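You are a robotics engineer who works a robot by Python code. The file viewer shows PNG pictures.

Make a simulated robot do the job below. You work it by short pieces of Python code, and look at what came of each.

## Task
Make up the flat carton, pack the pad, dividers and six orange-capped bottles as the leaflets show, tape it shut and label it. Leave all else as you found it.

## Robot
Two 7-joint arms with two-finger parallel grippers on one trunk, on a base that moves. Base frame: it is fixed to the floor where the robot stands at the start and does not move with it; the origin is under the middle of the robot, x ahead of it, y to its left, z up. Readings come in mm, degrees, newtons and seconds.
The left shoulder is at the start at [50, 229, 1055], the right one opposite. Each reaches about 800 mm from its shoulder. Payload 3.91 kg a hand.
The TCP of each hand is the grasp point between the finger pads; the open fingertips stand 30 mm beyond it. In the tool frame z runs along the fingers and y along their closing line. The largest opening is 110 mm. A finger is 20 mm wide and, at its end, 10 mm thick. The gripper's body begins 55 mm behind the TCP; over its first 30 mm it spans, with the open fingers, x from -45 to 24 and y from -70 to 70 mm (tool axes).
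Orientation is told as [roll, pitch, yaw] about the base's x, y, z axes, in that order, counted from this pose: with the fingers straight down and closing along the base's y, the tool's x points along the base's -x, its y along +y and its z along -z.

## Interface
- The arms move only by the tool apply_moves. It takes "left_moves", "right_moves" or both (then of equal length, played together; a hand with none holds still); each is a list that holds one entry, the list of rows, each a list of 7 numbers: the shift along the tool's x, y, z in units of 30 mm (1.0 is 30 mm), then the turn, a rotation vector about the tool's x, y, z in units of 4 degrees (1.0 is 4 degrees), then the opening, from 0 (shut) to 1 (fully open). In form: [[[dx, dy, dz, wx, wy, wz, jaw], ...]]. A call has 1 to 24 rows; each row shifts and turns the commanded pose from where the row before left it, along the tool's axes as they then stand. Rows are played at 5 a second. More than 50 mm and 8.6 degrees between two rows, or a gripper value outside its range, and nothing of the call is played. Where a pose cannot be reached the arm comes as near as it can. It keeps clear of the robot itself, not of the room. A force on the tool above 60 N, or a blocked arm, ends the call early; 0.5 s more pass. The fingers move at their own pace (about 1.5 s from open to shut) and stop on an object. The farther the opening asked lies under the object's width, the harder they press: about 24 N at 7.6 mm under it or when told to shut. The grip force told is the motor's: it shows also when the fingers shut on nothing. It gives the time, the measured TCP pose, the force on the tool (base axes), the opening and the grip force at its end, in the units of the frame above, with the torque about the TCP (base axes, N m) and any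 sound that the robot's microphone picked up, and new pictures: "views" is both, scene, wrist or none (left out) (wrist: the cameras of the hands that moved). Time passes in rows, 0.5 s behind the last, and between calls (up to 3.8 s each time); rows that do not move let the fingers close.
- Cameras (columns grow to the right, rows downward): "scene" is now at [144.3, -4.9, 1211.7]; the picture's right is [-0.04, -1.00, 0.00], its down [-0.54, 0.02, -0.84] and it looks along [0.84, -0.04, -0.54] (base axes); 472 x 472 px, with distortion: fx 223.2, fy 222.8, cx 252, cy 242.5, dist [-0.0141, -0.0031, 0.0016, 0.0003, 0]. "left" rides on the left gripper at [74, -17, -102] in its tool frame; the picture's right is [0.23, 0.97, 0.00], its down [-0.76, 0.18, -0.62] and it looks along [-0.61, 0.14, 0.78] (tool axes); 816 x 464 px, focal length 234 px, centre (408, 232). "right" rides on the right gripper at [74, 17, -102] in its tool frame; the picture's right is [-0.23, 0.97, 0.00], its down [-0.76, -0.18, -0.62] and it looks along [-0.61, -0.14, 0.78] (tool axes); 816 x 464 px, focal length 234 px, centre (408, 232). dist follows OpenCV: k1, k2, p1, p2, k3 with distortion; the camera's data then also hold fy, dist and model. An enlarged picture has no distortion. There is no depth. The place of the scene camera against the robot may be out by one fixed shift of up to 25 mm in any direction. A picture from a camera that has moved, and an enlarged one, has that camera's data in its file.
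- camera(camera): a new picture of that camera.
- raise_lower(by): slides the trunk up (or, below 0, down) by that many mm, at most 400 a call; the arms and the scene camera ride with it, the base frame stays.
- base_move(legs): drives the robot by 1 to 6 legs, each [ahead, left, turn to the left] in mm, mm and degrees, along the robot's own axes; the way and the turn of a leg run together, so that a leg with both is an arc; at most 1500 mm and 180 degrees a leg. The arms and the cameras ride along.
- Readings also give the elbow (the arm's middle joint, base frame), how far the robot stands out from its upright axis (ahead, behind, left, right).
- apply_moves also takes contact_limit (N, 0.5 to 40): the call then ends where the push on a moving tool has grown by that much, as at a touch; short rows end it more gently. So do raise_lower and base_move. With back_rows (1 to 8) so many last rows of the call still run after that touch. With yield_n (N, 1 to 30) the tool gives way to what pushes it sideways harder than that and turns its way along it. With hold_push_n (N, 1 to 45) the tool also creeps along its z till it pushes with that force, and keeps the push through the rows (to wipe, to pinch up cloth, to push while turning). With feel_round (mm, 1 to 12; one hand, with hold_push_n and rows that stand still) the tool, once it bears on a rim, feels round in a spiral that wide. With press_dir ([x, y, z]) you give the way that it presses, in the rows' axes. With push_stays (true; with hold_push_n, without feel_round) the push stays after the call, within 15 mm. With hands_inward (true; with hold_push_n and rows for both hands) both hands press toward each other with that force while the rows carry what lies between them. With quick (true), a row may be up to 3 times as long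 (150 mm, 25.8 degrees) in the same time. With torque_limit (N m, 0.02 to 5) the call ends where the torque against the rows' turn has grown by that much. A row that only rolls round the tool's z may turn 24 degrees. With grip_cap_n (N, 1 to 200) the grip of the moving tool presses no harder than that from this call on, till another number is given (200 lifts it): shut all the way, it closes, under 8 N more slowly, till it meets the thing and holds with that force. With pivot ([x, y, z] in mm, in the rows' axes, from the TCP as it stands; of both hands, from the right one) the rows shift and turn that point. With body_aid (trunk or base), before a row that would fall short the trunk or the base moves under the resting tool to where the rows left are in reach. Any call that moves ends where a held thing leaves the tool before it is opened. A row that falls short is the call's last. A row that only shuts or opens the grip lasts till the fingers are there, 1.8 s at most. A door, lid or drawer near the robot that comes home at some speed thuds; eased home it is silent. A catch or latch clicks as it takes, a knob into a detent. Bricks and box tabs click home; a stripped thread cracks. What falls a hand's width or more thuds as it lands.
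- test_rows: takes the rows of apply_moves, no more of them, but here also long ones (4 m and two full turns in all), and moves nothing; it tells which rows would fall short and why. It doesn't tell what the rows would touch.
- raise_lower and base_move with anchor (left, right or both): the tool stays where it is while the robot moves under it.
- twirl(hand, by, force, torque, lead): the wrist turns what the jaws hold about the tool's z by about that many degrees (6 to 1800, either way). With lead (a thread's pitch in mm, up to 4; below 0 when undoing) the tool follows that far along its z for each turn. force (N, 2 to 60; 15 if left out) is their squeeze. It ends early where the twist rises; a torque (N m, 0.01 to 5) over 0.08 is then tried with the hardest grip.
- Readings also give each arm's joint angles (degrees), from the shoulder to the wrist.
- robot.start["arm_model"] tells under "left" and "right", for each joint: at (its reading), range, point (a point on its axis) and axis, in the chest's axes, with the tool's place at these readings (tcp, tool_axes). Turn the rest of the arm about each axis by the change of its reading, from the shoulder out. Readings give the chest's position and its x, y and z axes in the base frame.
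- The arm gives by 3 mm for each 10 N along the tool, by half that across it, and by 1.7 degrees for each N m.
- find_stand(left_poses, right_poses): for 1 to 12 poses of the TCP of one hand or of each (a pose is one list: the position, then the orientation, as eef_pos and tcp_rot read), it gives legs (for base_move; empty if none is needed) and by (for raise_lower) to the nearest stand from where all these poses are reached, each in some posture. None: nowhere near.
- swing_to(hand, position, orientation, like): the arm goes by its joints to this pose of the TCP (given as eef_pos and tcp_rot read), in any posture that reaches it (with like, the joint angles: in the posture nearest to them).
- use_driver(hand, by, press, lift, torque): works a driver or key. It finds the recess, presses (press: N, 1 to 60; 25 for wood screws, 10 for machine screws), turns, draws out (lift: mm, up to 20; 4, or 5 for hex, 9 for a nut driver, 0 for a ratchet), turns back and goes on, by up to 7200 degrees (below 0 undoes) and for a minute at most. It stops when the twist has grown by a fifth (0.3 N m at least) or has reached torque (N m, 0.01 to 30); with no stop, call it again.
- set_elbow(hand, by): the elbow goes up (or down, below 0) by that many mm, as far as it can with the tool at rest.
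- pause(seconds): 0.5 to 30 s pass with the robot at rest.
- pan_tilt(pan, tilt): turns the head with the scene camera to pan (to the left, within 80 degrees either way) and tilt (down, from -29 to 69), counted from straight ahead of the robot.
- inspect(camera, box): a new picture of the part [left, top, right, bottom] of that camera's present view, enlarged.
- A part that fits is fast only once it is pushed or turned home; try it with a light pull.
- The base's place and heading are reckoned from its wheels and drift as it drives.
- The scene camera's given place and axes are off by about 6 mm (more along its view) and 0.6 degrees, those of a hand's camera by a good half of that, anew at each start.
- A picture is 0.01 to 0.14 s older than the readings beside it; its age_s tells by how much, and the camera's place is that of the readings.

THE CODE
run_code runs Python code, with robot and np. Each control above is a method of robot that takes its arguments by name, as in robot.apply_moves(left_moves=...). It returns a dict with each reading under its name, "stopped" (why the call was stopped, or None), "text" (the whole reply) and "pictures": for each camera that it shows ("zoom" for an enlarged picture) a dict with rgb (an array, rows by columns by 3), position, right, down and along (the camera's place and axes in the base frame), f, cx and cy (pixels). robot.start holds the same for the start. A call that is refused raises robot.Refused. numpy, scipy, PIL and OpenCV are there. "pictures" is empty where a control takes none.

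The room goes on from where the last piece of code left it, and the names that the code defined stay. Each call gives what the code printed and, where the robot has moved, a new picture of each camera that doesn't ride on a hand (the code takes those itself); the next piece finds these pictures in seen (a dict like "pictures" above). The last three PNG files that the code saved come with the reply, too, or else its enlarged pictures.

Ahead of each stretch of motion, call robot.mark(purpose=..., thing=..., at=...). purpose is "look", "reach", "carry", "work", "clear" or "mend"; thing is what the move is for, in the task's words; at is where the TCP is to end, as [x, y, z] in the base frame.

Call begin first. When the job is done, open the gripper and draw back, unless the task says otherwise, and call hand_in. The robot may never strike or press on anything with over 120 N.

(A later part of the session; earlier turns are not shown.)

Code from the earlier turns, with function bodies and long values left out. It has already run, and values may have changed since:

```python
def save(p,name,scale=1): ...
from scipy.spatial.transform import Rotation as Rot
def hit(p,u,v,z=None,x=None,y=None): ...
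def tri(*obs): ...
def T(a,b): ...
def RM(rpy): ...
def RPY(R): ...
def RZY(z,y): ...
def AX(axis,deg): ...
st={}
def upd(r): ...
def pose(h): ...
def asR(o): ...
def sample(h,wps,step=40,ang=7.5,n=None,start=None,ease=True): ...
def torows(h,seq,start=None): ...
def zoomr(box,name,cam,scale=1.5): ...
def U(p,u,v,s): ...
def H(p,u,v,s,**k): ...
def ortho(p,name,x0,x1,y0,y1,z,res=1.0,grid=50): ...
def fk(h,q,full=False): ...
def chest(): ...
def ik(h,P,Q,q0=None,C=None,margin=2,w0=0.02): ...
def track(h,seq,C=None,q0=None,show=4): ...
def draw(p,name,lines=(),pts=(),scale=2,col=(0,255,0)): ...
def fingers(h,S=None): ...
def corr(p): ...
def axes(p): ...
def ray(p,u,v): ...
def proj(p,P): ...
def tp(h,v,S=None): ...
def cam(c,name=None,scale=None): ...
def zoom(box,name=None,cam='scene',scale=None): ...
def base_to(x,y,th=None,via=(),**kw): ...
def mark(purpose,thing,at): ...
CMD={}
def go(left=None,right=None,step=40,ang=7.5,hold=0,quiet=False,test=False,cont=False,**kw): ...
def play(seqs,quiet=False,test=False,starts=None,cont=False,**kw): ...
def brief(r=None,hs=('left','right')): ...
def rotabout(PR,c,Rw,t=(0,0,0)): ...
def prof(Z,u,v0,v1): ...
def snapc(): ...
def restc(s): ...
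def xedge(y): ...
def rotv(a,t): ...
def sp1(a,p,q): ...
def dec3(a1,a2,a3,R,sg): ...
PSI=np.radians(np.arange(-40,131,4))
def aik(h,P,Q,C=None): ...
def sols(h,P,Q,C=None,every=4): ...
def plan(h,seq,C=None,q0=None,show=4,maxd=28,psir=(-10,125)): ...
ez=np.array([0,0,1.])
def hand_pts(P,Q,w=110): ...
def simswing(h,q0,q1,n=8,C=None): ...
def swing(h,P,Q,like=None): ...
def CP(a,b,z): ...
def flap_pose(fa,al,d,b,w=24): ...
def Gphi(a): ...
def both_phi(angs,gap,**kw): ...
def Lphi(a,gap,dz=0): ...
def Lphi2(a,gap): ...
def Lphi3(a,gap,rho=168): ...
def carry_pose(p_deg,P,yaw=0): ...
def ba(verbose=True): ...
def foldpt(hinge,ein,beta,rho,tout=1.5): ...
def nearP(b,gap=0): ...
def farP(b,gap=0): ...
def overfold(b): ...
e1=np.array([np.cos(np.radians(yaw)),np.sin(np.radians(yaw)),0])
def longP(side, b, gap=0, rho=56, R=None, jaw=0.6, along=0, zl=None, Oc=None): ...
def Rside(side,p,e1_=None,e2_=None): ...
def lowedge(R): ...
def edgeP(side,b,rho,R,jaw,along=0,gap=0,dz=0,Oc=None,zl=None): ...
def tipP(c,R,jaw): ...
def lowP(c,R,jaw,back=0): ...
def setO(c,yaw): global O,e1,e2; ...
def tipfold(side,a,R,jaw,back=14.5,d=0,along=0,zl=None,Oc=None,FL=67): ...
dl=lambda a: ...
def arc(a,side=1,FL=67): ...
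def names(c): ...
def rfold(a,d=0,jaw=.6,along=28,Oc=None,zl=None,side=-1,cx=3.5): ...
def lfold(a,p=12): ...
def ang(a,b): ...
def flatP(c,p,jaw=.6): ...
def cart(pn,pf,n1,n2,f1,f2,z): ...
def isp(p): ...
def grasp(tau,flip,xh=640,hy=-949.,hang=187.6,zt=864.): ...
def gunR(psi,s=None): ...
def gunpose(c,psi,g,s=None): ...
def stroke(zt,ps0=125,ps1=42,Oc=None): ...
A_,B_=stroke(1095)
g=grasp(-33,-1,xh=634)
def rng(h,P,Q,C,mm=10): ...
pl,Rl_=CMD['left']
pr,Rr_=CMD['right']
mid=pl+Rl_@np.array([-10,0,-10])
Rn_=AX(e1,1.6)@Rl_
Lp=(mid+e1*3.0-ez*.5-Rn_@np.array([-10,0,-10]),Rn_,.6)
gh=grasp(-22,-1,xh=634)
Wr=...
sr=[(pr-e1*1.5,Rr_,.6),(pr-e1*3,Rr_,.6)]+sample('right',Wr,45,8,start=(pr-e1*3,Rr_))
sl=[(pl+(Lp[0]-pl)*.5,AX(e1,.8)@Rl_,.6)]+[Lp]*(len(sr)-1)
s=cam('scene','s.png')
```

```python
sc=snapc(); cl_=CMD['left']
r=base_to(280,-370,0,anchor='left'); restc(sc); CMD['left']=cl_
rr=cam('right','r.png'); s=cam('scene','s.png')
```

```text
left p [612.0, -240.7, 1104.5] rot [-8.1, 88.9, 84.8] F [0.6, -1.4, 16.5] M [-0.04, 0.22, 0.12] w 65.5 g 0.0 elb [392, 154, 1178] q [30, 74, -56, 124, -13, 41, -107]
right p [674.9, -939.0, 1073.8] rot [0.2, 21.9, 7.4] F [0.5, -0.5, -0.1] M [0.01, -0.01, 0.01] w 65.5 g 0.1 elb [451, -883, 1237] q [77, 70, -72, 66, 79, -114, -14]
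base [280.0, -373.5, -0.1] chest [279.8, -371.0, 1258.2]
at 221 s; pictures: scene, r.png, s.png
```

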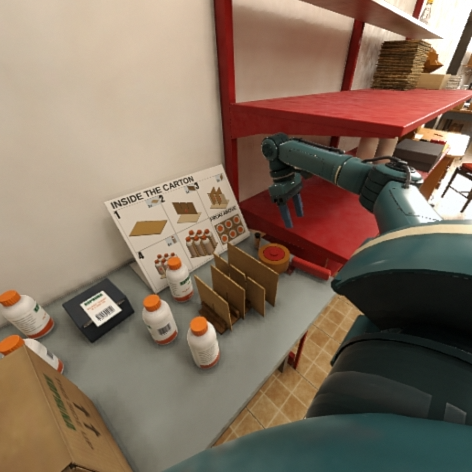

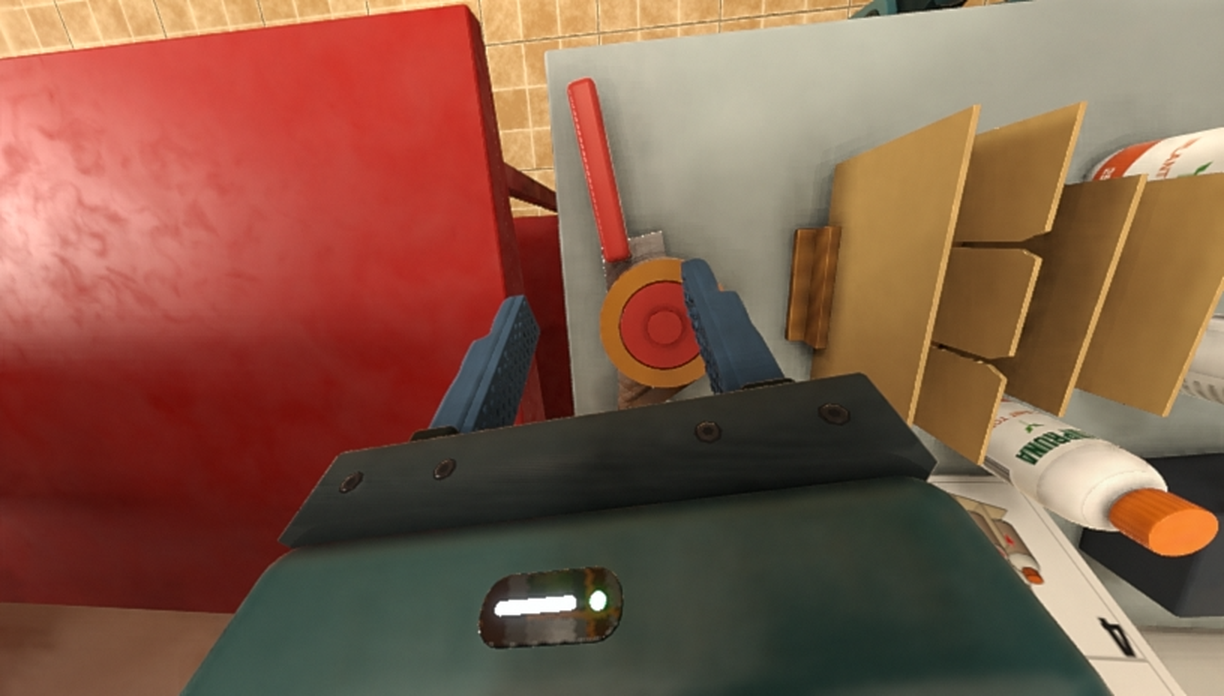

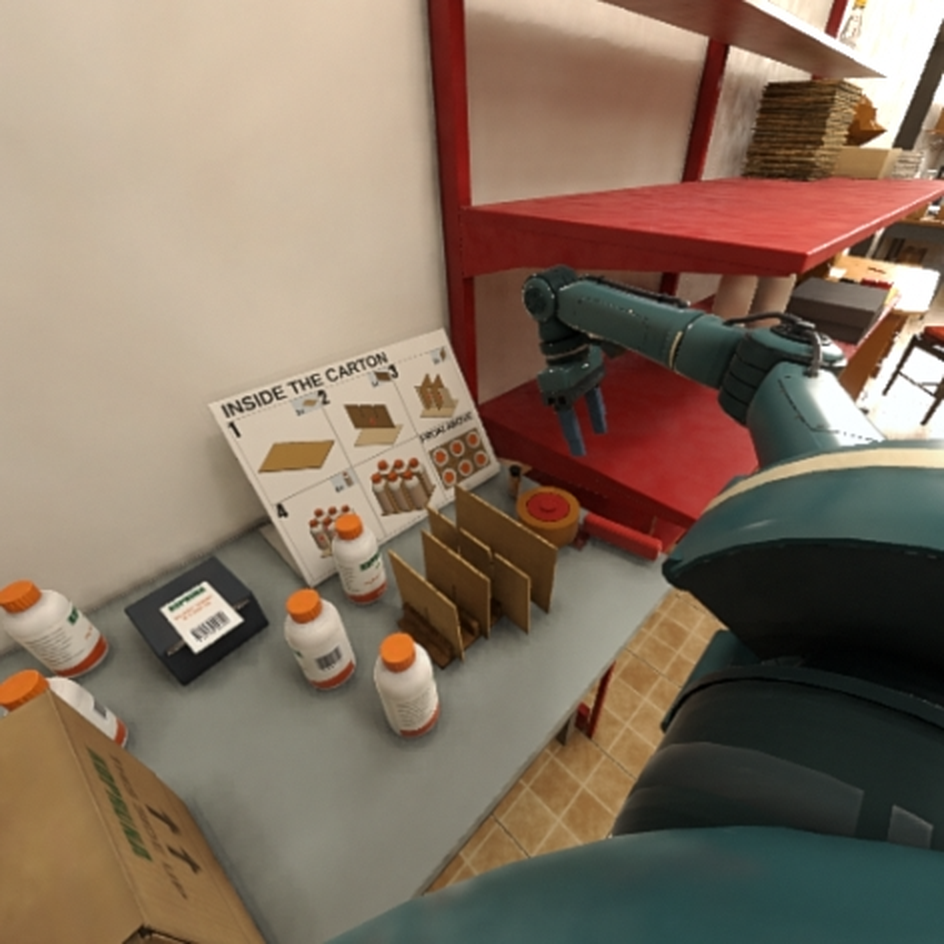

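```python
za=zoom([240,40,640,270],'a.png','right'); zb=zoom([245,215,345,315],'b.png')
ortho(za,'c.png',500,790,-1010,-840,900,res=4,grid=20)
```

```text
at 221 s; pictures: a.png, b.png, c.png
```

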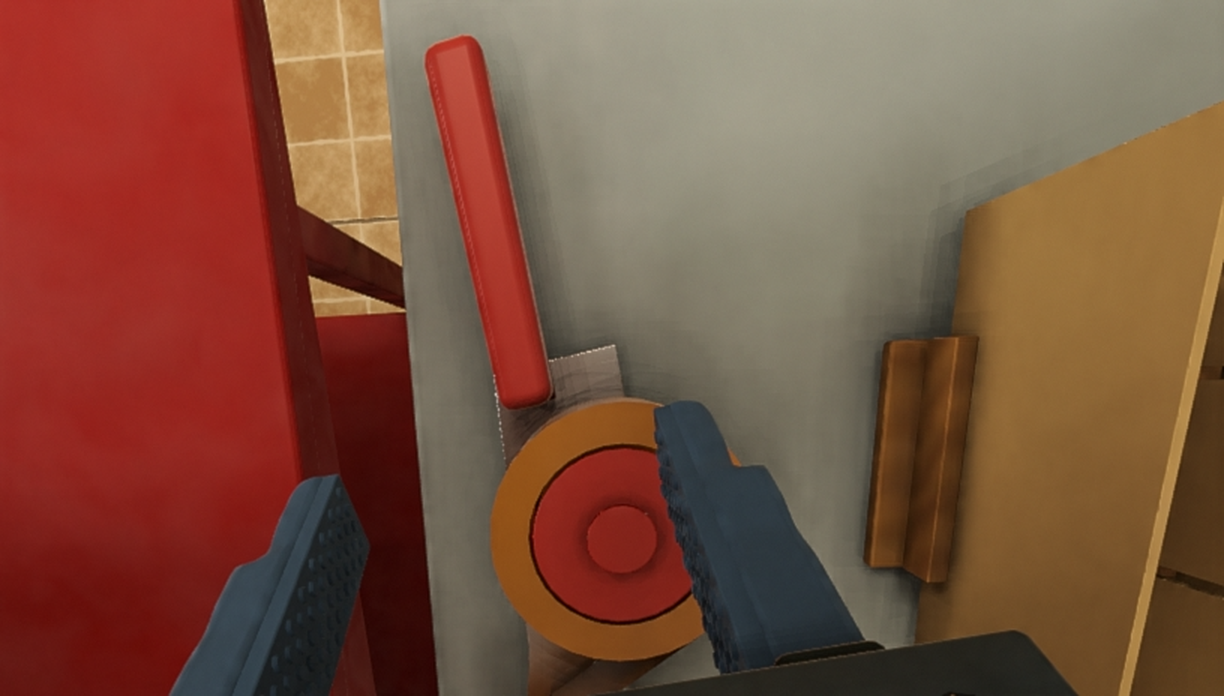

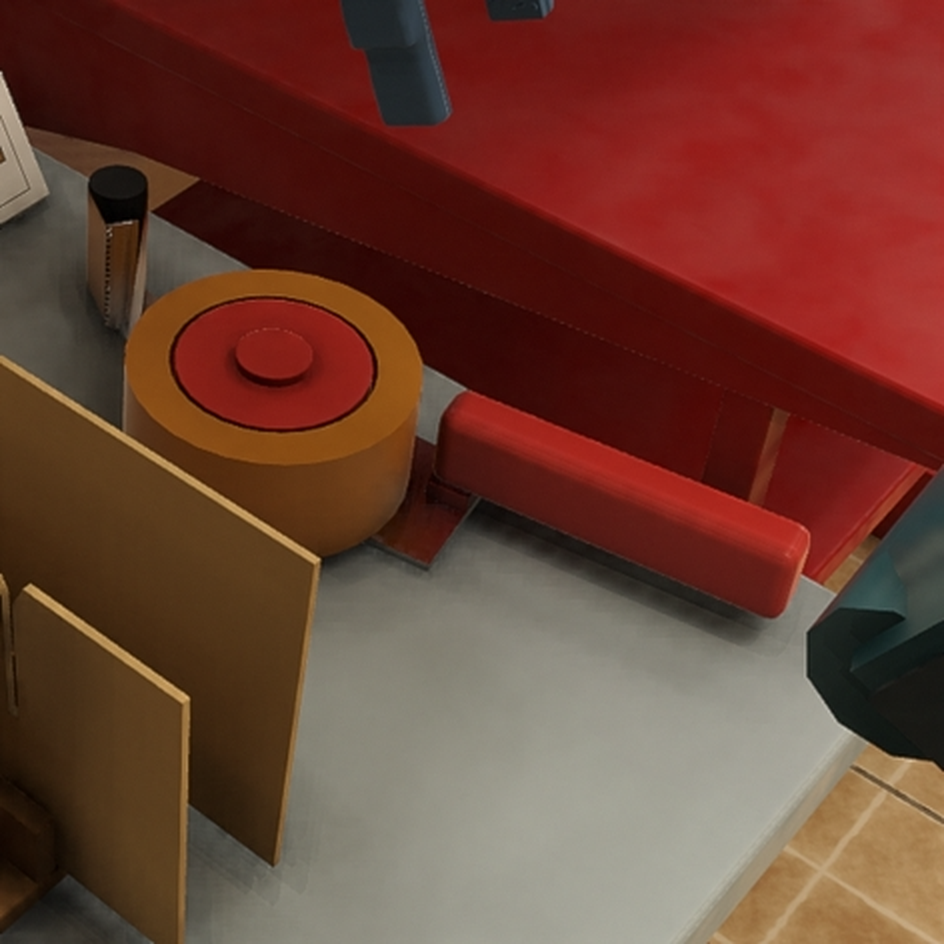

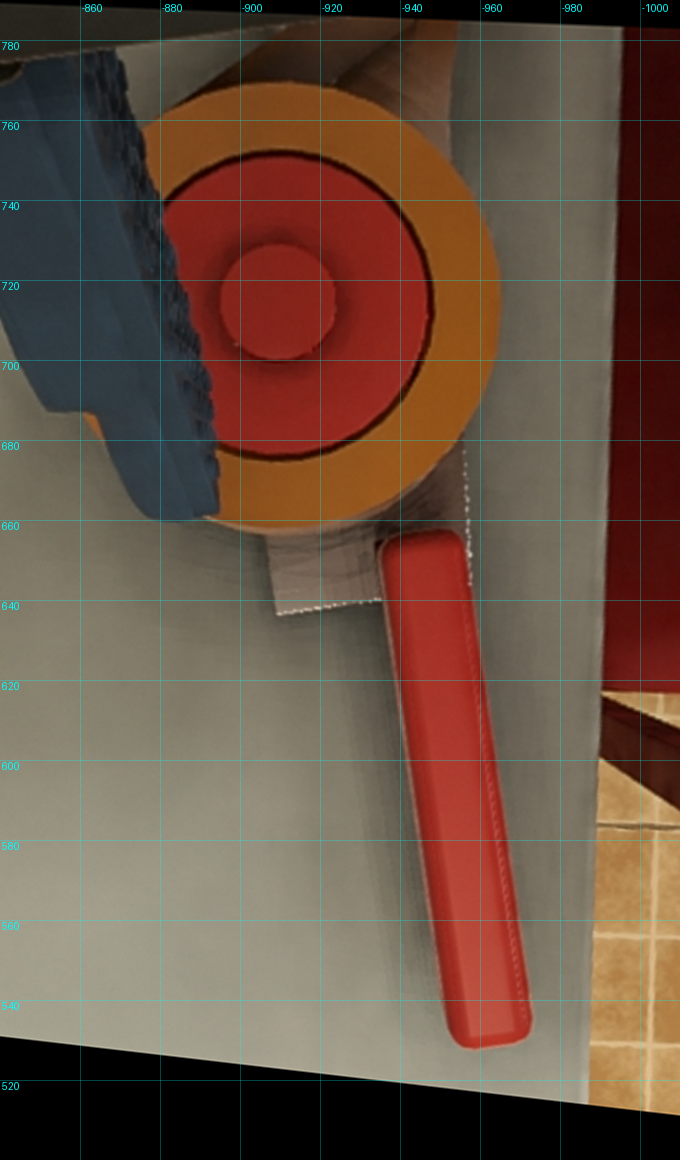

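```python
print('hub',tri(U(za,622,539,1.5),U(zb,274,354,2)))
print('handle rear top',tri(U(za,452,45,1.5),U(zb,799,540,2)))
print('handle front top',tri(U(za,526,400,1.5),U(zb,460,402,2)))
print('plate corner',tri(U(za,614,346,1.5),U(zb,429,567,2)))
print('handle bottom edge',H(zb,765,617,2,y=-951.5),H(zb,470,490,2,y=-937),H(zb,600,547,2,y=-943.5))
print('roller top',H(zb,118,183,2,z=905),H(zb,118,183,2,z=907),'roll bottom',H(zb,330,556,2,z=862),H(zb,330,556,2,z=859))
print('roll top',H(zb,300,464,2,z=906),H(zb,421,370,2,z=906),H(zb,127,365,2,z=906))
```

```text
hub (array([ 711.6, -909.4,  916.8]), [1.2, 1.2])
handle rear top (array([ 532.3, -961.7,  904.7]), [0.0, 0.0])
handle front top (array([ 654.8, -944.8,  904.4]), [0.3, 0.3])
plate corner (array([ 636.7, -907.1,  861.2]), [0.8, 0.8])
handle bottom edge [ 532.7 -951.5  875. ] [ 641.6 -937.   874.6] [ 591.7 -943.5  874.4]
roller top [ 833.3 -963.4  905. ] [ 831.6 -961.4  907. ] roll bottom [ 666.6 -887.   862. ] [ 668.1 -889.4  859. ]
roll top [ 677.9 -879.2  906. ] [ 674.5 -948.2  906. ] [ 756.5 -879.   906. ]
at 221 s; pictures: none, as the robot has not moved
```

```python
GR=np.array([827.5,-956.3,888.])
g=grasp(-33,-1,xh=622,hy=-949.9,hang=187.7,zt=868); print(g[0],RPY(g[1]))
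W=[(g[0]-g[1][:,2]*62,g[1],.45),(g[0],g[1],.45)]
_=go(right=W,step=30,test=True)
mark('reach','tape gun',g[0])
r=go(right=W[:1],step=35)
za=zoom([240,40,640,270],'a.png','right')
draw(za,'a.png',[[ [656,-945.3,904],[530,-962.4,904]]]+[[g[0]+g[1]@np.array(v) for v in [(10,s*25,-30),(10,s*25,30),(-10,s*25,30),(-10,s*25,-30)]] for s in(1,-1)],scale=1.5)
```

```text
[ 632.7 -948.5  898.6] [ 0.  33.   7.7]
every row is in reach
right p [664.3, -944.0, 950.3] rot [-0.2, 33.3, 7.3] F [0.7, -0.6, 0.3] M [-0.01, 0.01, 0.0] w 49.4 g 0.1 elb [487, -855, 1188] q [64, 60, -77, 50, 76, -107, -18]
at 223 s; pictures: scene, a.png
```

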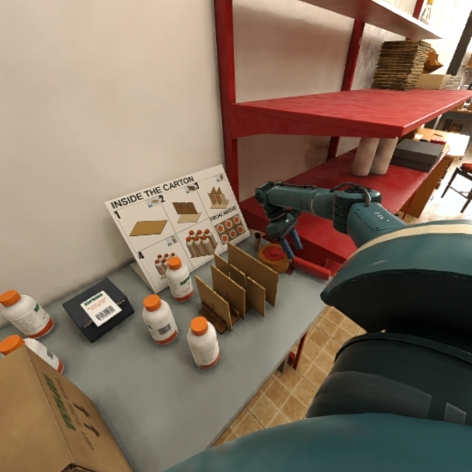

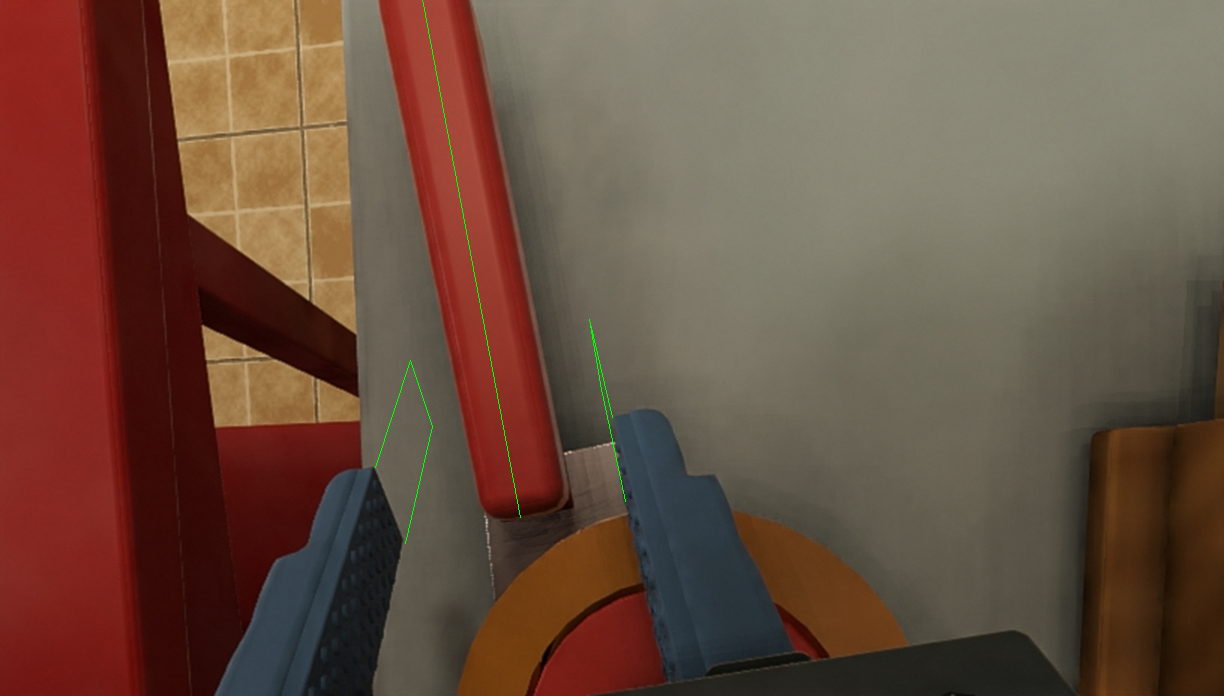

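```python
r=go(right=[(g[0],g[1],.4)],step=16,contact_limit=10)
if not r['stopped']:
    r=go(right=[(None,None,0)],hold=1,cont=True)
    gq=pose('right'); zb=zoom([245,215,345,315],'b.png')
    mark('carry','tape gun',gunpose(*A_[0],g)[0])
    r=go(right=[(CMD['right'][0]+ez*40,None,0)],step=14,hold=2,cont=True)
    zc=zoom([245,215,345,315],'c.png')
```

```text
right p [634.0, -949.4, 899.6] rot [0.0, 33.0, 7.8] F [-0.7, 0.2, 0.2] M [0.0, -0.03, 0.03] w 44.0 g 0.1 elb [468, -864, 1172] q [57, 62, -76, 53, 78, -99, -17]
right p [634.0, -948.9, 899.8] rot [-0.1, 32.8, 7.9] F [0.7, 0.0, 0.1] M [-0.04, 0.0, 0.0] w 22.0 g 24.1 elb [467, -867, 1174] q [56, 62, -76, 53, 78, -99, -17]
right p [635.9, -949.1, 939.7] rot [-0.2, 33.5, 7.7] F [0.3, -0.1, -4.8] M [-0.13, 0.27, 0.0] w 22.0 g 24.4 elb [458, -873, 1193] q [61, 66, -78, 58, 78, -104, -16]
at 228 s; pictures: scene, b.png, c.png
```

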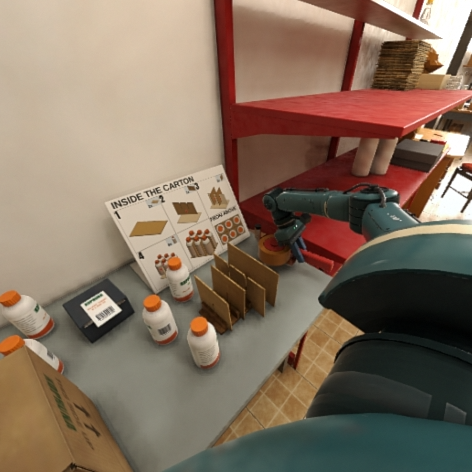

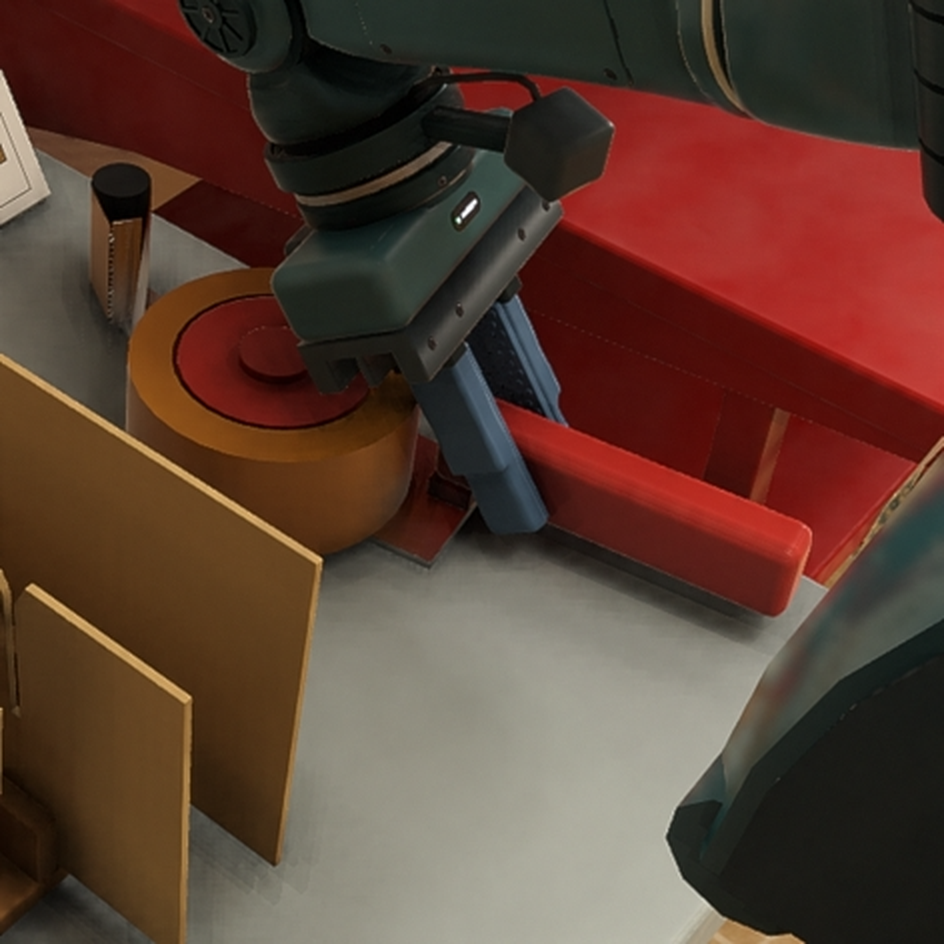

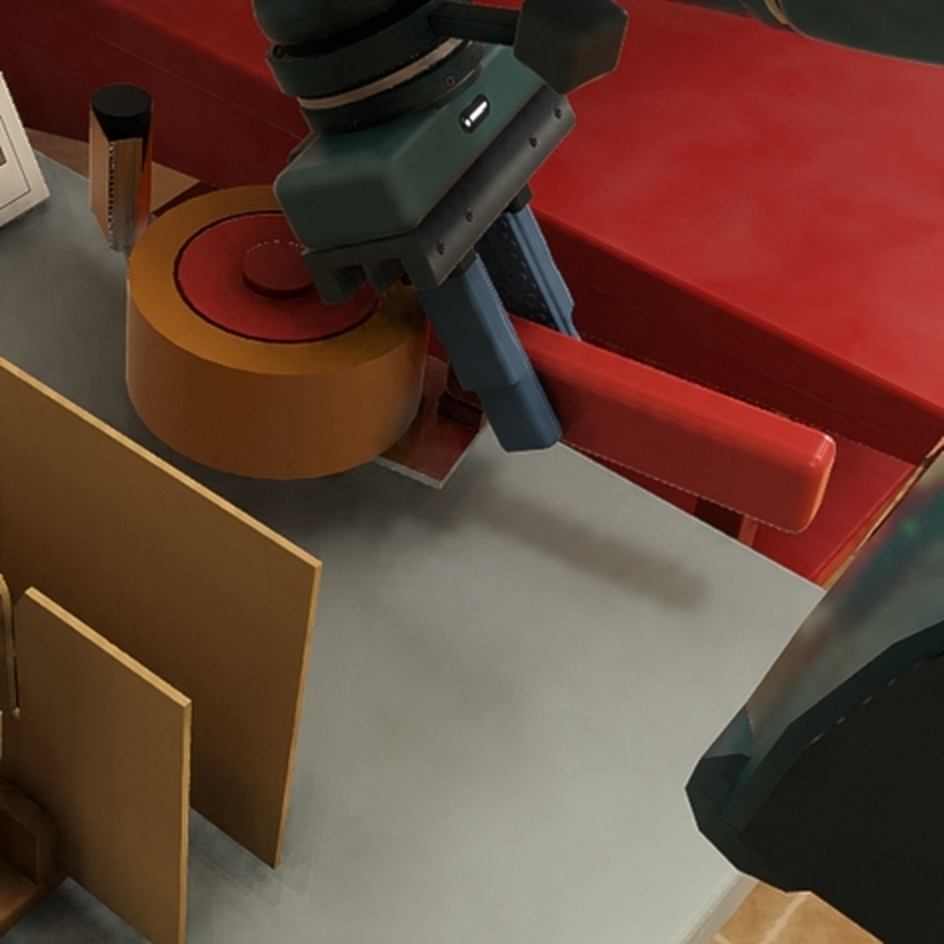

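```python
GHOME=(gq[0].copy(),gq[1].copy()); GBASE=list(st['robot x, y, heading'])
GR=np.array([827.5,-957.8,888.]); g=GHOME
def gunpts(P,Q):
    pts=[GR+np.array([12*np.cos(t),12*np.sin(t),z]) for t in np.arange(0,6.28,1.57) for z in(-28,24)]
    pts+=[np.array([712.3+55*np.cos(t),-911+55*np.sin(t),z]) for t in np.arange(0,6.28,.785) for z in(860,912)]
    pts+=[np.array([530,-962+y,z]) for y in(-11,11) for z in(872,905)]
    return (np.array(pts)-g[0])@g[1]@Q.T+P
def simg(q0,q1,n=10):
    c,A=chest()
    for t in np.linspace(0,1,n+1):
        q=np.array(q0)*(1-t)+np.array(q1)*t; p,R,pts,_=fk('right',q,True); P=A@p+c; Q=A@R; gp=np.r_[gunpts(P,Q),hand_pts(P,Q,22)]
        print('%.1f'%t,np.round(P),'z',np.round(Q[:,2]*100),'low',np.round(gp[gp[:,2].argmin()]),'maxx',np.round(gp[gp[:,0].argmax()]),'miny',np.round(gp[gp[:,1].argmin()]),'maxy',np.round(gp[gp[:,1].argmax()]),'elb',np.round(A@pts[3]+c))
P1=(np.array([640,-900,1075.]),grasp(-15,-1)[1])
print(rng('right',*P1,None))
sols('right',*P1,every=2)
P2=gunpose([790,-262,1110],110,g)
print(P2[0],RPY(P2[1])); sols('right',*P2[:2],every=2)
```

```text
wr [ 689. -893. 1259.] | br0 none | br1 z1260..1407 q5 90..125 q6 -104..-72 q7 -1..-11
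wrist [ 688.8 -893.5 1258.5]
 br 0 psi 120 [-27 120  -1  89 -61  77 171] m 0 elb [ 419. -867. 1388.]
 br 0 psi 128 [-28 126  -6  89 -55  72 168] m 3 elb [ 431. -852. 1408.]
 br 1 psi 72 [  56   81  -51   89   84 -110   -2] m 4 elb [ 389. -903. 1233.]
 br 1 psi 80 [  94   83  -95   89   90 -105   -2] m 10 elb [ 388. -905. 1261.]
 br 1 psi 88 [-51 100  45  89  96 -99  -2] m 14 elb [ 390. -903. 1289.]
 br 1 psi 96 [-36 104  25  89 101 -93  -3] m 21 elb [ 394. -898. 1316.]
 br 1 psi 104 [-30 109  13  89 107 -88  -4] m 27 elb [ 400. -891. 1342.]
 br 1 psi 112 [-28 115   5  89 113 -82  -6] m 32 elb [ 408. -880. 1366.]
 br 1 psi 120 [-27 120  -1  89 119 -77  -9] m 26 elb [ 419. -867. 1388.]
 br 1 psi 128 [-28 126  -6  89 125 -72 -12] m 21 elb [ 431. -852. 1408.]
[ 865.  -270.5 1288.8] [-158.5   55.3  110.5]
wrist [ 850.7 -431.  1188.1]
 br 0 psi -8 [ 52 -21   1  58 -78  66 -65] m 2 elb [ 571. -490. 1096.]
 br 0 psi 0 [ 52 -17  -6  58 -70  62 -66] m 6 elb [ 576. -507. 1093.]
 br 0 psi 8 [ 53 -13 -13  58 -62  58 -68] m 9 elb [ 582. -525. 1092.]
 br 0 psi 16 [ 54  -9 -20  58 -54  55 -70] m 13 elb [ 587. -542. 1094.]
 br 0 psi 24 [ 56  -6 -27  58 -45  52 -73] m 17 elb [ 593. -559. 1099.]
 br 0 psi 32 [ 58  -3 -34  58 -36  49 -77] m 20 elb [ 600. -575. 1106.]
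 br 0 psi 40 [ 60   0 -41  58 -26  47 -82] m 23 elb [ 606. -589. 1115.]
 br 0 psi 48 [ 63   3 -48  58 -15  46 -87] m 26 elb [ 611. -602. 1127.]
 br 0 psi 56 [ 66   6 -55  58  -4  45 -92] m 28 elb [ 617. -614. 1140.]
 br 0 psi 64 [ 69   8 -62  58   7  45 -98] m 30 elb [ 622. -623. 1155.]
 br 0 psi 72 [  72    9  -70   58   17   46 -103] m 32 elb [ 626. -631. 1171.]
 br 0 psi 80 [  76   10  -78   58   28   48 -109] m 33 elb [ 630. -636. 1188.]
 br 0 psi 88 [  80   11  -85   58   38   50 -113] m 33 elb [ 634. -638. 1206.]
 br 0 psi 96 [  84   11  -93   58   47   52 -117] m 33 elb [ 636. -638. 1224.]
 br 0 psi 104 [  88   10 -101   58   56   56 -120] m 33 elb [ 638. -636. 1242.]
 br 0 psi 112 [  92    9 -109   58   64   59 -122] m 32 elb [ 639. -632. 1260.]
 br 0 psi 120 [  95    8 -116   58   72   63 -124] m 30 elb [ 639. -625. 1277.]
 br 0 psi 128 [  98    6 -123   58   79   66 -125] m 23 elb [ 638. -616. 1293.]
 br 1 psi -8 [ 52 -21   1  58 102 -66 115] m 2 elb [ 571. -490. 1096.]
 br 1 psi 0 [ 52 -17  -6  58 110 -62 114] m 6 elb [ 576. -507. 1093.]
 br 1 psi 8 [ 53 -13 -13  58 118 -58 112] m 9 elb [ 582. -525. 1092.]
 br 1 psi 16 [ 54  -9 -20  58 126 -55 110] m 13 elb [ 587. -542. 1094.]
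 br 1 psi 24 [ 56  -6 -27  58 135 -52 107] m 17 elb [ 593. -559. 1099.]
 br 1 psi 32 [ 58  -3 -34  58 144 -49 103] m 19 elb [ 600. -575. 1106.]
 br 1 psi 40 [ 60   0 -41  58 154 -47  98] m 9 elb [ 606. -589. 1115.]
 br 1 psi 72 [  72    9  -70   58 -163  -46   77] m 1 elb [ 626. -631. 1171.]
 br 1 psi 80 [  76   10  -78   58 -152  -48   71] m 11 elb [ 630. -636. 1188.]
 br 1 psi 88 [  80   11  -85   58 -142  -50   67] m 21 elb [ 634. -638. 1206.]
 br 1 psi 96 [  84   11  -93   58 -133  -52   63] m 30 elb [ 636. -638. 1224.]
 br 1 psi 104 [  88   10 -101   58 -124  -56   60] m 33 elb [ 638. -636. 1242.]
 br 1 psi 112 [  92    9 -109   58 -116  -59   58] m 32 elb [ 639. -632. 1260.]
 br 1 psi 120 [  95    8 -116   58 -108  -63   56] m 30 elb [ 639. -625. 1277.]
 br 1 psi 128 [  98    6 -123   58 -101  -66   55] m 23 elb [ 638. -616. 1293.]
at 228 s; pictures: none, as the robot has not moved
```

```python
qa=np.array(st['right_joint angles'])
P1=(np.array([636,-945,1030.]),grasp(-24,-1)[1])
qs=ik('right',*P1,qa) if False else None
s_=aik('right',*P1); i=np.argmin(np.abs(s_[2][:,2]-1225)+ (np.degrees(PSI)<0)*999+(np.degrees(PSI)>130)*999); q1=s_[0][1,i]; print(q1,s_[2][i])
for P2 in(gunpose([790,-262,1110],110,g),gunpose([770,-330,1130],100,g)):
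    s_=aik('right',*P2[:2]); i=np.argmin(np.abs(s_[2][:,2]-1190)+ (np.degrees(PSI)<0)*999+(np.degrees(PSI)>130)*999); q2=s_[0][0,i]; print(q2)
    simg(q1,q2)
```

```text
[  61.2   75.9  -63.2   73.8   79.  -110.5  -12. ] [ 415.  -896.  1221.3]
[  76.1   10.2  -77.6   58.4   27.7   47.6 -108.5]
0.0 [ 636. -945. 1030.] z [-40.  -5. -91.] low [ 537. -968.  986.] maxx [ 845. -955. 1021.] miny [  646. -1014.  1090.] maxy [ 720. -852. 1005.] elb [ 415. -896. 1221.]
0.1 [ 720. -923. 1002.] z [-13. -13. -98.] low [ 639. -948.  935.] maxx [ 919. -876. 1046.] miny [ 732. -989. 1065.] maxy [ 779. -810.  994.] elb [ 446. -883. 1208.]
0.2 [ 805. -887.  991.] z [ 16. -16. -97.] low [ 754. -934.  909.] maxx [ 965. -784. 1078.] miny [ 747. -960.  939.] maxy [ 863. -755. 1016.] elb [ 475. -867. 1197.]
0.3 [ 885. -835.  999.] z [ 44. -13. -89.] low [ 872. -898.  913.] maxx [ 986. -703. 1107.] miny [ 866. -923.  942.] maxy [ 982. -687. 1111.] elb [ 504. -847. 1188.]
0.4 [ 953. -768. 1024.] z [ 68.  -3. -73.] low [ 983. -836.  946.] maxx [ 998. -844.  958.] miny [ 976. -861.  976.] maxy [ 971. -592. 1136.] elb [ 530. -824. 1181.]
0.5 [1003. -687. 1063.] z [ 85.  12. -52.] low [ 966. -622. 1004.] maxx [1083. -751. 1023.] miny [ 927. -797. 1107.] maxy [ 940. -507. 1149.] elb [ 555. -798. 1177.]
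0.6 [1028. -597. 1111.] z [ 91.  31. -27.] low [ 962. -526. 1028.] maxx [1130. -639. 1106.] miny [ 971. -719. 1147.] maxy [ 900. -435. 1149.] elb [ 577. -769. 1176.]
0.7 [1026. -503. 1163.] z [86. 51. -1.] low [ 978. -455. 1055.] maxx [1131. -524. 1174.] miny [ 988. -634. 1197.] maxy [ 861. -376. 1137.] elb [ 596. -738. 1176.]
0.8 [ 995. -413. 1214.] z [69. 69. 22.] low [ 940. -367. 1087.] maxx [1092. -409. 1262.] miny [ 975. -547. 1246.] maxy [ 834. -327. 1137.] elb [ 611. -705. 1178.]
0.9 [ 939. -333. 1257.] z [41. 81. 41.] low [ 804. -281. 1106.] maxx [1010. -311. 1336.] miny [ 861. -487. 1179.] maxy [ 803. -280. 1123.] elb [ 623. -671. 1183.]
1.0 [ 865. -271. 1289.] z [ 8. 84. 53.] low [ 787. -286. 1099.] maxx [ 934. -327. 1265.] miny [ 851. -431. 1188.] maxy [ 924. -228. 1183.] elb [ 630. -636. 1188.]
[  76.5   25.9  -76.5   78.2   28.    47.3 -114.9]
0.0 [ 636. -945. 1030.] z [-40.  -5. -91.] low [ 537. -968.  986.] maxx [ 845. -955. 1021.] miny [  646. -1014.  1090.] maxy [ 720. -852. 1005.] elb [ 415. -896. 1221.]
0.1 [ 715. -925. 1008.] z [-13. -14. -98.] low [ 635. -953.  941.] maxx [ 913. -874. 1053.] miny [ 728. -991. 1071.] maxy [ 772. -811. 1000.] elb [ 439. -887. 1212.]
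0.2 [ 795. -892. 1004.] z [ 18. -17. -97.] low [ 747. -944.  922.] maxx [ 950. -782. 1091.] miny [ 741. -969.  953.] maxy [ 848. -759. 1026.] elb [ 462. -875. 1203.]
0.3 [ 871. -844. 1018.] z [ 47. -13. -87.] low [ 863. -911.  934.] maxx [ 962. -702. 1124.] miny [ 857. -935.  964.] maxy [ 956. -687. 1127.] elb [ 485. -862. 1197.]
0.4 [ 934. -780. 1049.] z [ 71.  -3. -71.] low [ 970. -850.  976.] maxx [ 986. -857.  990.] miny [ 963. -874. 1007.] maxy [ 936. -598. 1153.] elb [ 507. -846. 1192.]
0.5 [ 977. -704. 1094.] z [ 87.  14. -48.] low [ 939. -646. 1029.] maxx [1063. -765. 1063.] miny [ 906. -815. 1141.] maxy [ 898. -523. 1164.] elb [ 528. -829. 1189.]
0.6 [ 995. -619. 1146.] z [ 91.  35. -22.] low [ 932. -559. 1052.] maxx [1099. -656. 1152.] miny [ 942. -742. 1188.] maxy [ 856. -463. 1160.] elb [ 548. -809. 1187.]
0.7 [ 985. -533. 1201.] z [83. 55.  4.] low [ 947. -497. 1084.] maxx [1089. -548. 1224.] miny [ 949. -663. 1240.] maxy [ 819. -418. 1146.] elb [ 566. -788. 1187.]
0.8 [ 948. -454. 1251.] z [63. 73. 27.] low [ 909. -419. 1115.] maxx [1037. -444. 1311.] miny [ 828. -592. 1200.] maxy [ 796. -378. 1147.] elb [ 583. -766. 1189.]
0.9 [ 888. -387. 1292.] z [34. 83. 44.] low [ 778. -343. 1119.] maxx [ 945. -362. 1380.] miny [ 824. -545. 1208.] maxy [ 775. -341. 1135.] elb [ 598. -742. 1192.]
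1.0 [ 813. -340. 1319.] z [-2. 84. 54.] low [ 769. -354. 1118.] maxx [ 891. -349. 1226.] miny [ 816. -500. 1216.] maxy [ 889. -297. 1226.] elb [ 610. -718. 1196.]
at 228 s; pictures: none, as the robot has not moved
```

```python
def qsel(h,P,Q,br,ez_,C=None):
    s_=aik(h,P,Q,C); d=np.degrees(PSI); i=np.argmin(np.abs(s_[2][:,2]-ez_)+(d<0)*999+(d>130)*999); return s_[0][br,i],s_[1][br,i]
for P1,P2 in[((np.array([600,-760,1130.]),RM([0,5,25])),gunpose([700,-400,1140],90,g)),((np.array([600,-700,1150.]),RM([0,0,30])),gunpose([730,-330,1140],95,g))]:
    q1,m1=qsel('right',*P1,1,1230); q2,m2=qsel('right',*P2[:2],0,1170); print(q1,m1,q2,m2); simg(q1,q2)
```

```text
[  36.    82.7  -20.2  122.3   94.7 -111.6   11.5] 3.397143214150276 [  65.6   43.7  -63.4  105.    19.1   43.1 -116.1] 38.96281562994484
0.0 [ 600. -760. 1130.] z [  -8.   -4. -100.] low [ 531. -803. 1056.] maxx [ 795. -710. 1189.] miny [ 612. -831. 1187.] maxy [ 655. -645. 1137.] elb [ 372. -906. 1232.]
0.1 [ 664. -734. 1119.] z [ 19.   7. -98.] low [ 627. -780. 1026.] maxx [ 822. -655. 1233.] miny [ 665. -813. 1236.] maxy [ 689. -612. 1149.] elb [ 386. -902. 1217.]
0.2 [ 726. -707. 1125.] z [ 43.  17. -88.] low [ 712. -738. 1022.] maxx [ 827. -618. 1270.] miny [ 629. -796. 1173.] maxy [ 736. -580. 1195.] elb [ 402. -897. 1203.]
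0.3 [ 779. -677. 1144.] z [ 64.  27. -72.] low [ 805. -710. 1045.] maxx [ 822. -722. 1053.] miny [ 693. -786. 1166.] maxy [ 741. -551. 1206.] elb [ 420. -889. 1191.]
0.4 [ 821. -644. 1175.] z [ 79.  36. -50.] low [ 884. -674. 1093.] maxx [ 899. -683. 1107.] miny [ 754. -767. 1180.] maxy [ 761. -514. 1328.] elb [ 438. -881. 1181.]
0.5 [ 846. -606. 1213.] z [ 85.  47. -25.] low [ 785. -644. 1155.] maxx [ 948. -635. 1182.] miny [ 801. -739. 1212.] maxy [ 717. -478. 1317.] elb [ 456. -870. 1174.]
0.6 [ 853. -565. 1253.] z [82. 57.  1.] low [ 786. -496. 1169.] maxx [ 961. -579. 1265.] miny [ 827. -703. 1256.] maxy [ 680. -451. 1284.] elb [ 475. -859. 1168.]
0.7 [ 840. -521. 1290.] z [69. 68. 24.] low [ 792. -521. 1178.] maxx [ 942. -521. 1323.] miny [ 828. -660. 1302.] maxy [ 659. -430. 1236.] elb [ 494. -846. 1165.]
0.8 [ 809. -479. 1318.] z [48. 77. 41.] low [ 780. -433. 1183.] maxx [ 889. -464. 1389.] miny [ 718. -625. 1240.] maxy [ 659. -413. 1188.] elb [ 513. -832. 1164.]
0.9 [ 764. -441. 1334.] z [20. 83. 52.] low [ 676. -395. 1149.] maxx [ 825. -504. 1305.] miny [ 725. -598. 1235.] maxy [ 670. -395. 1165.] elb [ 531. -817. 1165.]
1.0 [ 709. -411. 1333.] z [-11.  84.  54.] low [ 701. -424. 1128.] maxx [ 803. -420. 1255.] miny [ 731. -570. 1232.] maxy [ 801. -368. 1255.] elb [ 549. -801. 1169.]
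[  60.5   78.3  -39.8  128.8   99.  -110.1   19.5] 4.94377226885257 [  69.3   29.4  -66.4   92.4   18.4   39.3 -114.5] 51.57178505410286
0.0 [ 600. -700. 1150.] z [  -0.   -0. -100.] low [ 540. -745. 1069.] maxx [ 785. -636. 1226.] miny [ 614. -773. 1205.] maxy [ 644. -581. 1166.] elb [ 403. -901. 1234.]
0.1 [ 667. -664. 1148.] z [ 23.  16. -96.] low [ 639. -706. 1050.] maxx [ 810. -592. 1265.] miny [ 669. -750. 1259.] maxy [ 709. -541. 1215.] elb [ 426. -893. 1222.]
0.2 [ 730. -628. 1158.] z [ 44.  29. -85.] low [ 723. -651. 1054.] maxx [ 817. -542. 1315.] miny [ 642. -731. 1195.] maxy [ 725. -507. 1239.] elb [ 448. -883. 1211.]
0.3 [ 784. -594. 1180.] z [ 61.  41. -68.] low [ 815. -613. 1079.] maxx [ 833. -624. 1086.] miny [ 711. -713. 1190.] maxy [ 731. -479. 1252.] elb [ 470. -871. 1202.]
0.4 [ 827. -559. 1209.] z [ 73.  50. -46.] low [ 893. -574. 1125.] maxx [ 909. -581. 1138.] miny [ 776. -689. 1203.] maxy [ 753. -452. 1373.] elb [ 491. -857. 1193.]
0.5 [ 855. -523. 1242.] z [ 78.  59. -22.] low [ 798. -564. 1183.] maxx [ 959. -536. 1207.] miny [ 827. -660. 1231.] maxy [ 714. -421. 1359.] elb [ 512. -841. 1186.]
0.6 [ 866. -486. 1276.] z [75. 67.  1.] low [ 774. -470. 1197.] maxx [ 976. -487. 1283.] miny [ 857. -625. 1270.] maxy [ 682. -395. 1320.] elb [ 531. -823. 1180.]
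0.7 [ 860. -447. 1305.] z [64. 74. 23.] low [ 805. -447. 1196.] maxx [ 964. -437. 1332.] miny [ 739. -587. 1262.] maxy [ 668. -373. 1266.] elb [ 549. -803. 1175.]
0.8 [ 838. -408. 1326.] z [45. 80. 40.] low [ 791. -415. 1193.] maxx [ 921. -389. 1391.] miny [ 752. -560. 1250.] maxy [ 674. -352. 1208.] elb [ 565. -782. 1171.]
0.9 [ 802. -372. 1336.] z [21. 84. 51.] low [ 697. -330. 1159.] maxx [ 863. -433. 1302.] miny [ 762. -531. 1239.] maxy [ 692. -329. 1176.] elb [ 580. -760. 1168.]
1.0 [ 756. -341. 1332.] z [-7. 84. 54.] low [ 730. -354. 1128.] maxx [ 842. -349. 1246.] miny [ 769. -500. 1229.] maxy [ 840. -297. 1246.] elb [ 593. -736. 1167.]
at 228 s; pictures: none, as the robot has not moved
```

```python
W=[([632,-940,1045],RM([0,17,8]),0),([615,-860,1135],RM([0,3,16]),0),([610,-700,1162],RM([0,-7,30]),0)]
_=go(right=W,step=40,test=True,cont=True)
r=go(right=W,step=40,cont=True)
P2=gunpose([735,-330,1140],97,g); q2,m2=qsel('right',*P2[:2],0,1185)
simg(st['right_joint angles'],q2); brief(None,['left'])
```

```text
every row is in reach
right p [612.4, -701.3, 1161.5] rot [-0.3, -7.0, 30.5] F [-0.1, 0.0, -3.7] M [-0.21, 0.16, 0.0] w 22.0 g 24.0 elb [379, -908, 1258] q [74, 84, -53, 129, 100, -101, 15]
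0.0 [ 611. -702. 1160.] z [ 11.   6. -99.] low [ 561. -743. 1071.] maxx [ 785. -642. 1260.] miny [ 613. -781. 1277.] maxy [ 651. -584. 1187.] elb [ 380. -906. 1256.]
0.1 [ 678. -669. 1165.] z [ 32.  19. -93.] low [ 662. -710. 1063.] maxx [ 806. -598. 1298.] miny [ 671. -759. 1274.] maxy [ 710. -548. 1238.] elb [ 408. -900. 1248.]
0.2 [ 739. -635. 1179.] z [ 51.  31. -80.] low [ 744. -659. 1074.] maxx [ 807. -546. 1342.] miny [ 652. -741. 1207.] maxy [ 722. -514. 1258.] elb [ 435. -891. 1239.]
0.3 [ 791. -600. 1201.] z [ 66.  42. -63.] low [ 831. -621. 1103.] maxx [ 849. -631. 1112.] miny [ 722. -722. 1207.] maxy [ 727. -487. 1265.] elb [ 461. -880. 1230.]
0.4 [ 831. -564. 1228.] z [ 75.  51. -42.] low [ 904. -579. 1150.] maxx [ 919. -586. 1165.] miny [ 785. -696. 1223.] maxy [ 740. -454. 1382.] elb [ 486. -866. 1222.]
0.5 [ 856. -526. 1258.] z [ 77.  61. -20.] low [ 805. -571. 1196.] maxx [ 963. -536. 1230.] miny [ 833. -664. 1251.] maxy [ 704. -424. 1360.] elb [ 509. -849. 1214.]
0.6 [ 866. -486. 1286.] z [72. 69.  2.] low [ 778. -478. 1202.] maxx [ 976. -484. 1299.] miny [ 862. -626. 1287.] maxy [ 678. -400. 1317.] elb [ 531. -831. 1207.]
0.7 [ 861. -447. 1310.] z [61. 76. 22.] low [ 818. -400. 1199.] maxx [ 964. -433. 1341.] miny [ 745. -591. 1269.] maxy [ 669. -379. 1262.] elb [ 551. -810. 1199.]
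0.8 [ 842. -407. 1327.] z [44. 82. 38.] low [ 800. -367. 1193.] maxx [ 924. -385. 1393.] miny [ 759. -563. 1255.] maxy [ 680. -357. 1222.] elb [ 569. -787. 1193.]
0.9 [ 809. -371. 1334.] z [21. 85. 49.] low [ 702. -333. 1158.] maxx [ 870. -432. 1301.] miny [ 769. -532. 1241.] maxy [ 757. -332. 1274.] elb [ 584. -763. 1187.]
1.0 [ 768. -340. 1331.] z [-5. 84. 54.] low [ 735. -354. 1128.] maxx [ 851. -349. 1242.] miny [ 777. -500. 1228.] maxy [ 849. -297. 1242.] elb [ 598. -737. 1181.]
left p [613.1, -239.5, 1106.6] rot [-4.2, 89.3, 88.6] F [-0.1, 0.6, 5.8] M [-0.05, 0.09, -0.01] w 66.2 g 0.1 elb [391, 151, 1176] q [30, 74, -56, 123, -13, 41, -107]
at 231 s; pictures: scene
```

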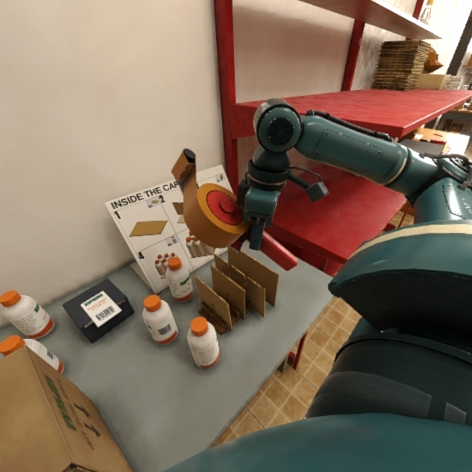

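```python
CMD['left']=(np.array([612.0,-240.7,1104.5]),RM([-8.1,88.9,84.8]))
r=swing('right',P2[0],P2[1],like=q2)
r=upd(robot.pan_tilt(pan=12,tilt=36)); brief(r,['left'])
s=cam('scene','s.png'); l=cam('left','l.png')
```

```text
Traceback (most recent call last):
  File "code129", line 2, in <module>
    r=swing('right',P2[0],P2[1],like=q2)
  File "code46", line 7, in swing
    r=upd(robot.swing_to(hand=h,position=[float(x) for x in P],orientation=[float(x) for x in RPY(asR(Q))],**kw)); CMD[h]=(np.array(P,float),asR(Q)); brief(r,[h]); return r
          ~~~~~~~~~~~~~~^^^^^^^^^^^^^^^^^^^^^^^^^^^^^^^^^^^^^^^^^^^^^^^^^^^^^^^^^^^^^^^^^^^^^^^^^^^^^^^^^^^^^^^^
Refused: it found no way there; nothing moved
at 231 s; pictures: scene
```

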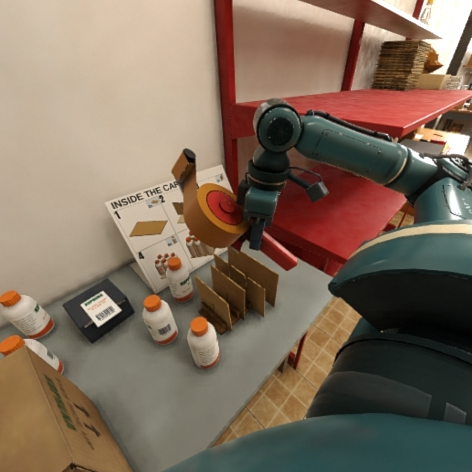

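```python
def jpath(h,q0,q1,ts,jaw=0):
    c,A=chest(); out=[]
    for t in ts:
        p,R=fk(h,np.array(q0)*(1-t)+np.array(q1)*t); out.append((A@p+c,A@R,jaw))
    return out
qa=np.array(st['right_joint angles'])
JP=jpath('right',qa,q2,np.linspace(0,1,25)[1:])
print(max(np.degrees(Rot.from_matrix(a[1].T@b[1]).magnitude()) for a,b in zip(JP,JP[1:])))
seq=sample('right',JP[2:11:2],45,8,start=CMD['right'])
pl,Rl_=CMD['left']
_=play({'right':seq},cont=True,test=True)
r=play({'right':seq,'left':[(pl-ez*min(3.2,1.1*(i+1)),Rl_,.6) for i in range(len(seq))]},cont=True)
simg(st['right_joint angles'],q2,6)
r=swing('right',P2[0],P2[1],like=q2)
r=upd(robot.pan_tilt(pan=12,tilt=36)); brief(r,['left'])
s=cam('scene','s.png'); l=cam('left','l.png')
```

```text
9.530451540192372
every row is in reach
right p [847.0, -542.8, 1246.2] rot [-71.9, -21.9, 119.8] F [0.1, 0.4, -3.9] M [-0.15, -0.22, 0.03] w 22.0 g 24.1 elb [499, -855, 1213] q [72, 59, -60, 111, 66, -36, -47]
left p [613.9, -240.4, 1105.3] rot [-5.6, 89.2, 87.2] F [0.7, 1.3, 11.3] M [-0.02, 0.11, -0.05] w 66.2 g 0.1 elb [394, 150, 1174] q [30, 74, -55, 123, -13, 41, -107]
0.0 [ 849. -542. 1245.] z [ 77.  57. -29.] low [ 937. -552. 1184.] maxx [ 949. -557. 1202.] miny [ 817. -678. 1237.] maxy [ 719. -437. 1371.] elb [ 500. -855. 1213.]
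0.2 [ 865. -507. 1271.] z [76. 65. -9.] low [ 828. -558. 1204.] maxx [ 975. -512. 1263.] miny [ 851. -647. 1267.] maxy [ 692. -412. 1340.] elb [ 520. -839. 1206.]
0.3 [ 868. -471. 1295.] z [69. 71. 11.] low [ 793. -468. 1199.] maxx [ 976. -465. 1302.] miny [ 868. -611. 1299.] maxy [ 675. -391. 1295.] elb [ 539. -821. 1200.]
0.5 [ 859. -435. 1315.] z [57. 77. 27.] low [ 786. -386. 1199.] maxx [ 957. -420. 1357.] miny [ 751. -582. 1263.] maxy [ 673. -371. 1244.] elb [ 557. -801. 1194.]
0.7 [ 838. -400. 1328.] z [40. 82. 41.] low [ 807. -360. 1192.] maxx [ 915. -376. 1400.] miny [ 762. -556. 1250.] maxy [ 685. -351. 1211.] elb [ 572. -780. 1188.]
0.8 [ 807. -367. 1333.] z [19. 85. 50.] low [ 707. -328. 1153.] maxx [ 869. -427. 1302.] miny [ 771. -527. 1238.] maxy [ 757. -327. 1271.] elb [ 586. -758. 1184.]
1.0 [ 769. -338. 1329.] z [-5. 84. 54.] low [ 733. -300. 1126.] maxx [ 852. -347. 1240.] miny [ 778. -498. 1226.] maxy [ 850. -295. 1240.] elb [ 599. -735. 1179.]
Traceback (most recent call last):
  File "code130", line 14, in <module>
    r=swing('right',P2[0],P2[1],like=q2)
  File "code46", line 7, in swing
    r=upd(robot.swing_to(hand=h,position=[float(x) for x in P],orientation=[float(x) for x in RPY(asR(Q))],**kw)); CMD[h]=(np.array(P,float),asR(Q)); brief(r,[h]); return r
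          ~~~~~~~~~~~~~~^^^^^^^^^^^^^^^^^^^^^^^^^^^^^^^^^^^^^^^^^^^^^^^^^^^^^^^^^^^^^^^^^^^^^^^^^^^^^^^^^^^^^^^^
Refused: it found no way there; nothing moved
at 235 s; pictures: scene
```

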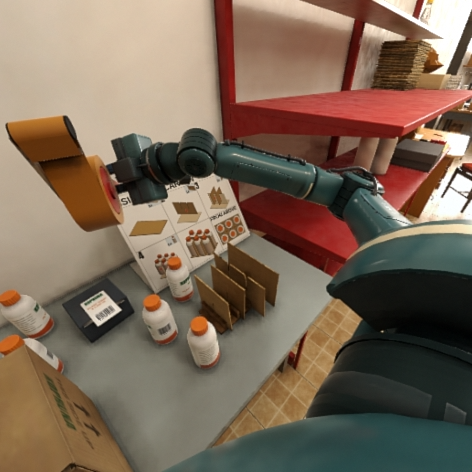

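```python
zg=zoom([0,100,140,240],'a.png')
qa=np.array(st['right_joint angles'])
JP=jpath('right',qa,q2,np.linspace(0,1,15))
d0=CMD['right'][0]-JP[0][0]; dR=CMD['right'][1]@JP[0][1].T
JP=[(p+d0,dR@R,j) for p,R,j in JP[1:]]
print(max(np.degrees(Rot.from_matrix(a[1].T@b[1]).magnitude()) for a,b in zip(JP,JP[1:])),max(np.linalg.norm(a[0]-b[0]) for a,b in zip(JP,JP[1:])))
_=play({'right':JP},cont=True,test=True)
r=play({'right':JP},cont=True)
r=upd(robot.pan_tilt(pan=12,tilt=36)); brief(r,['left'])
s=cam('scene','s.png'); l=cam('left','l.png')
```

```text
8.824952368546834 20.94640315989871
every row is in reach
Traceback (most recent call last):
  File "code131", line 8, in <module>
    r=play({'right':JP},cont=True)
  File "code33", line 21, in play
    r=upd(robot.apply_moves(**{h+'_moves':[rw[i:i+sz]] for h,rw in rows.items()},**kw))
          ~~~~~~~~~~~~~~~~~^^^^^^^^^^^^^^^^^^^^^^^^^^^^^^^^^^^^^^^^^^^^^^^^^^^^^^^^^^^
Refused: row 3 steps farther than a row can; nothing moved
at 235 s; pictures: scene, a.png
```

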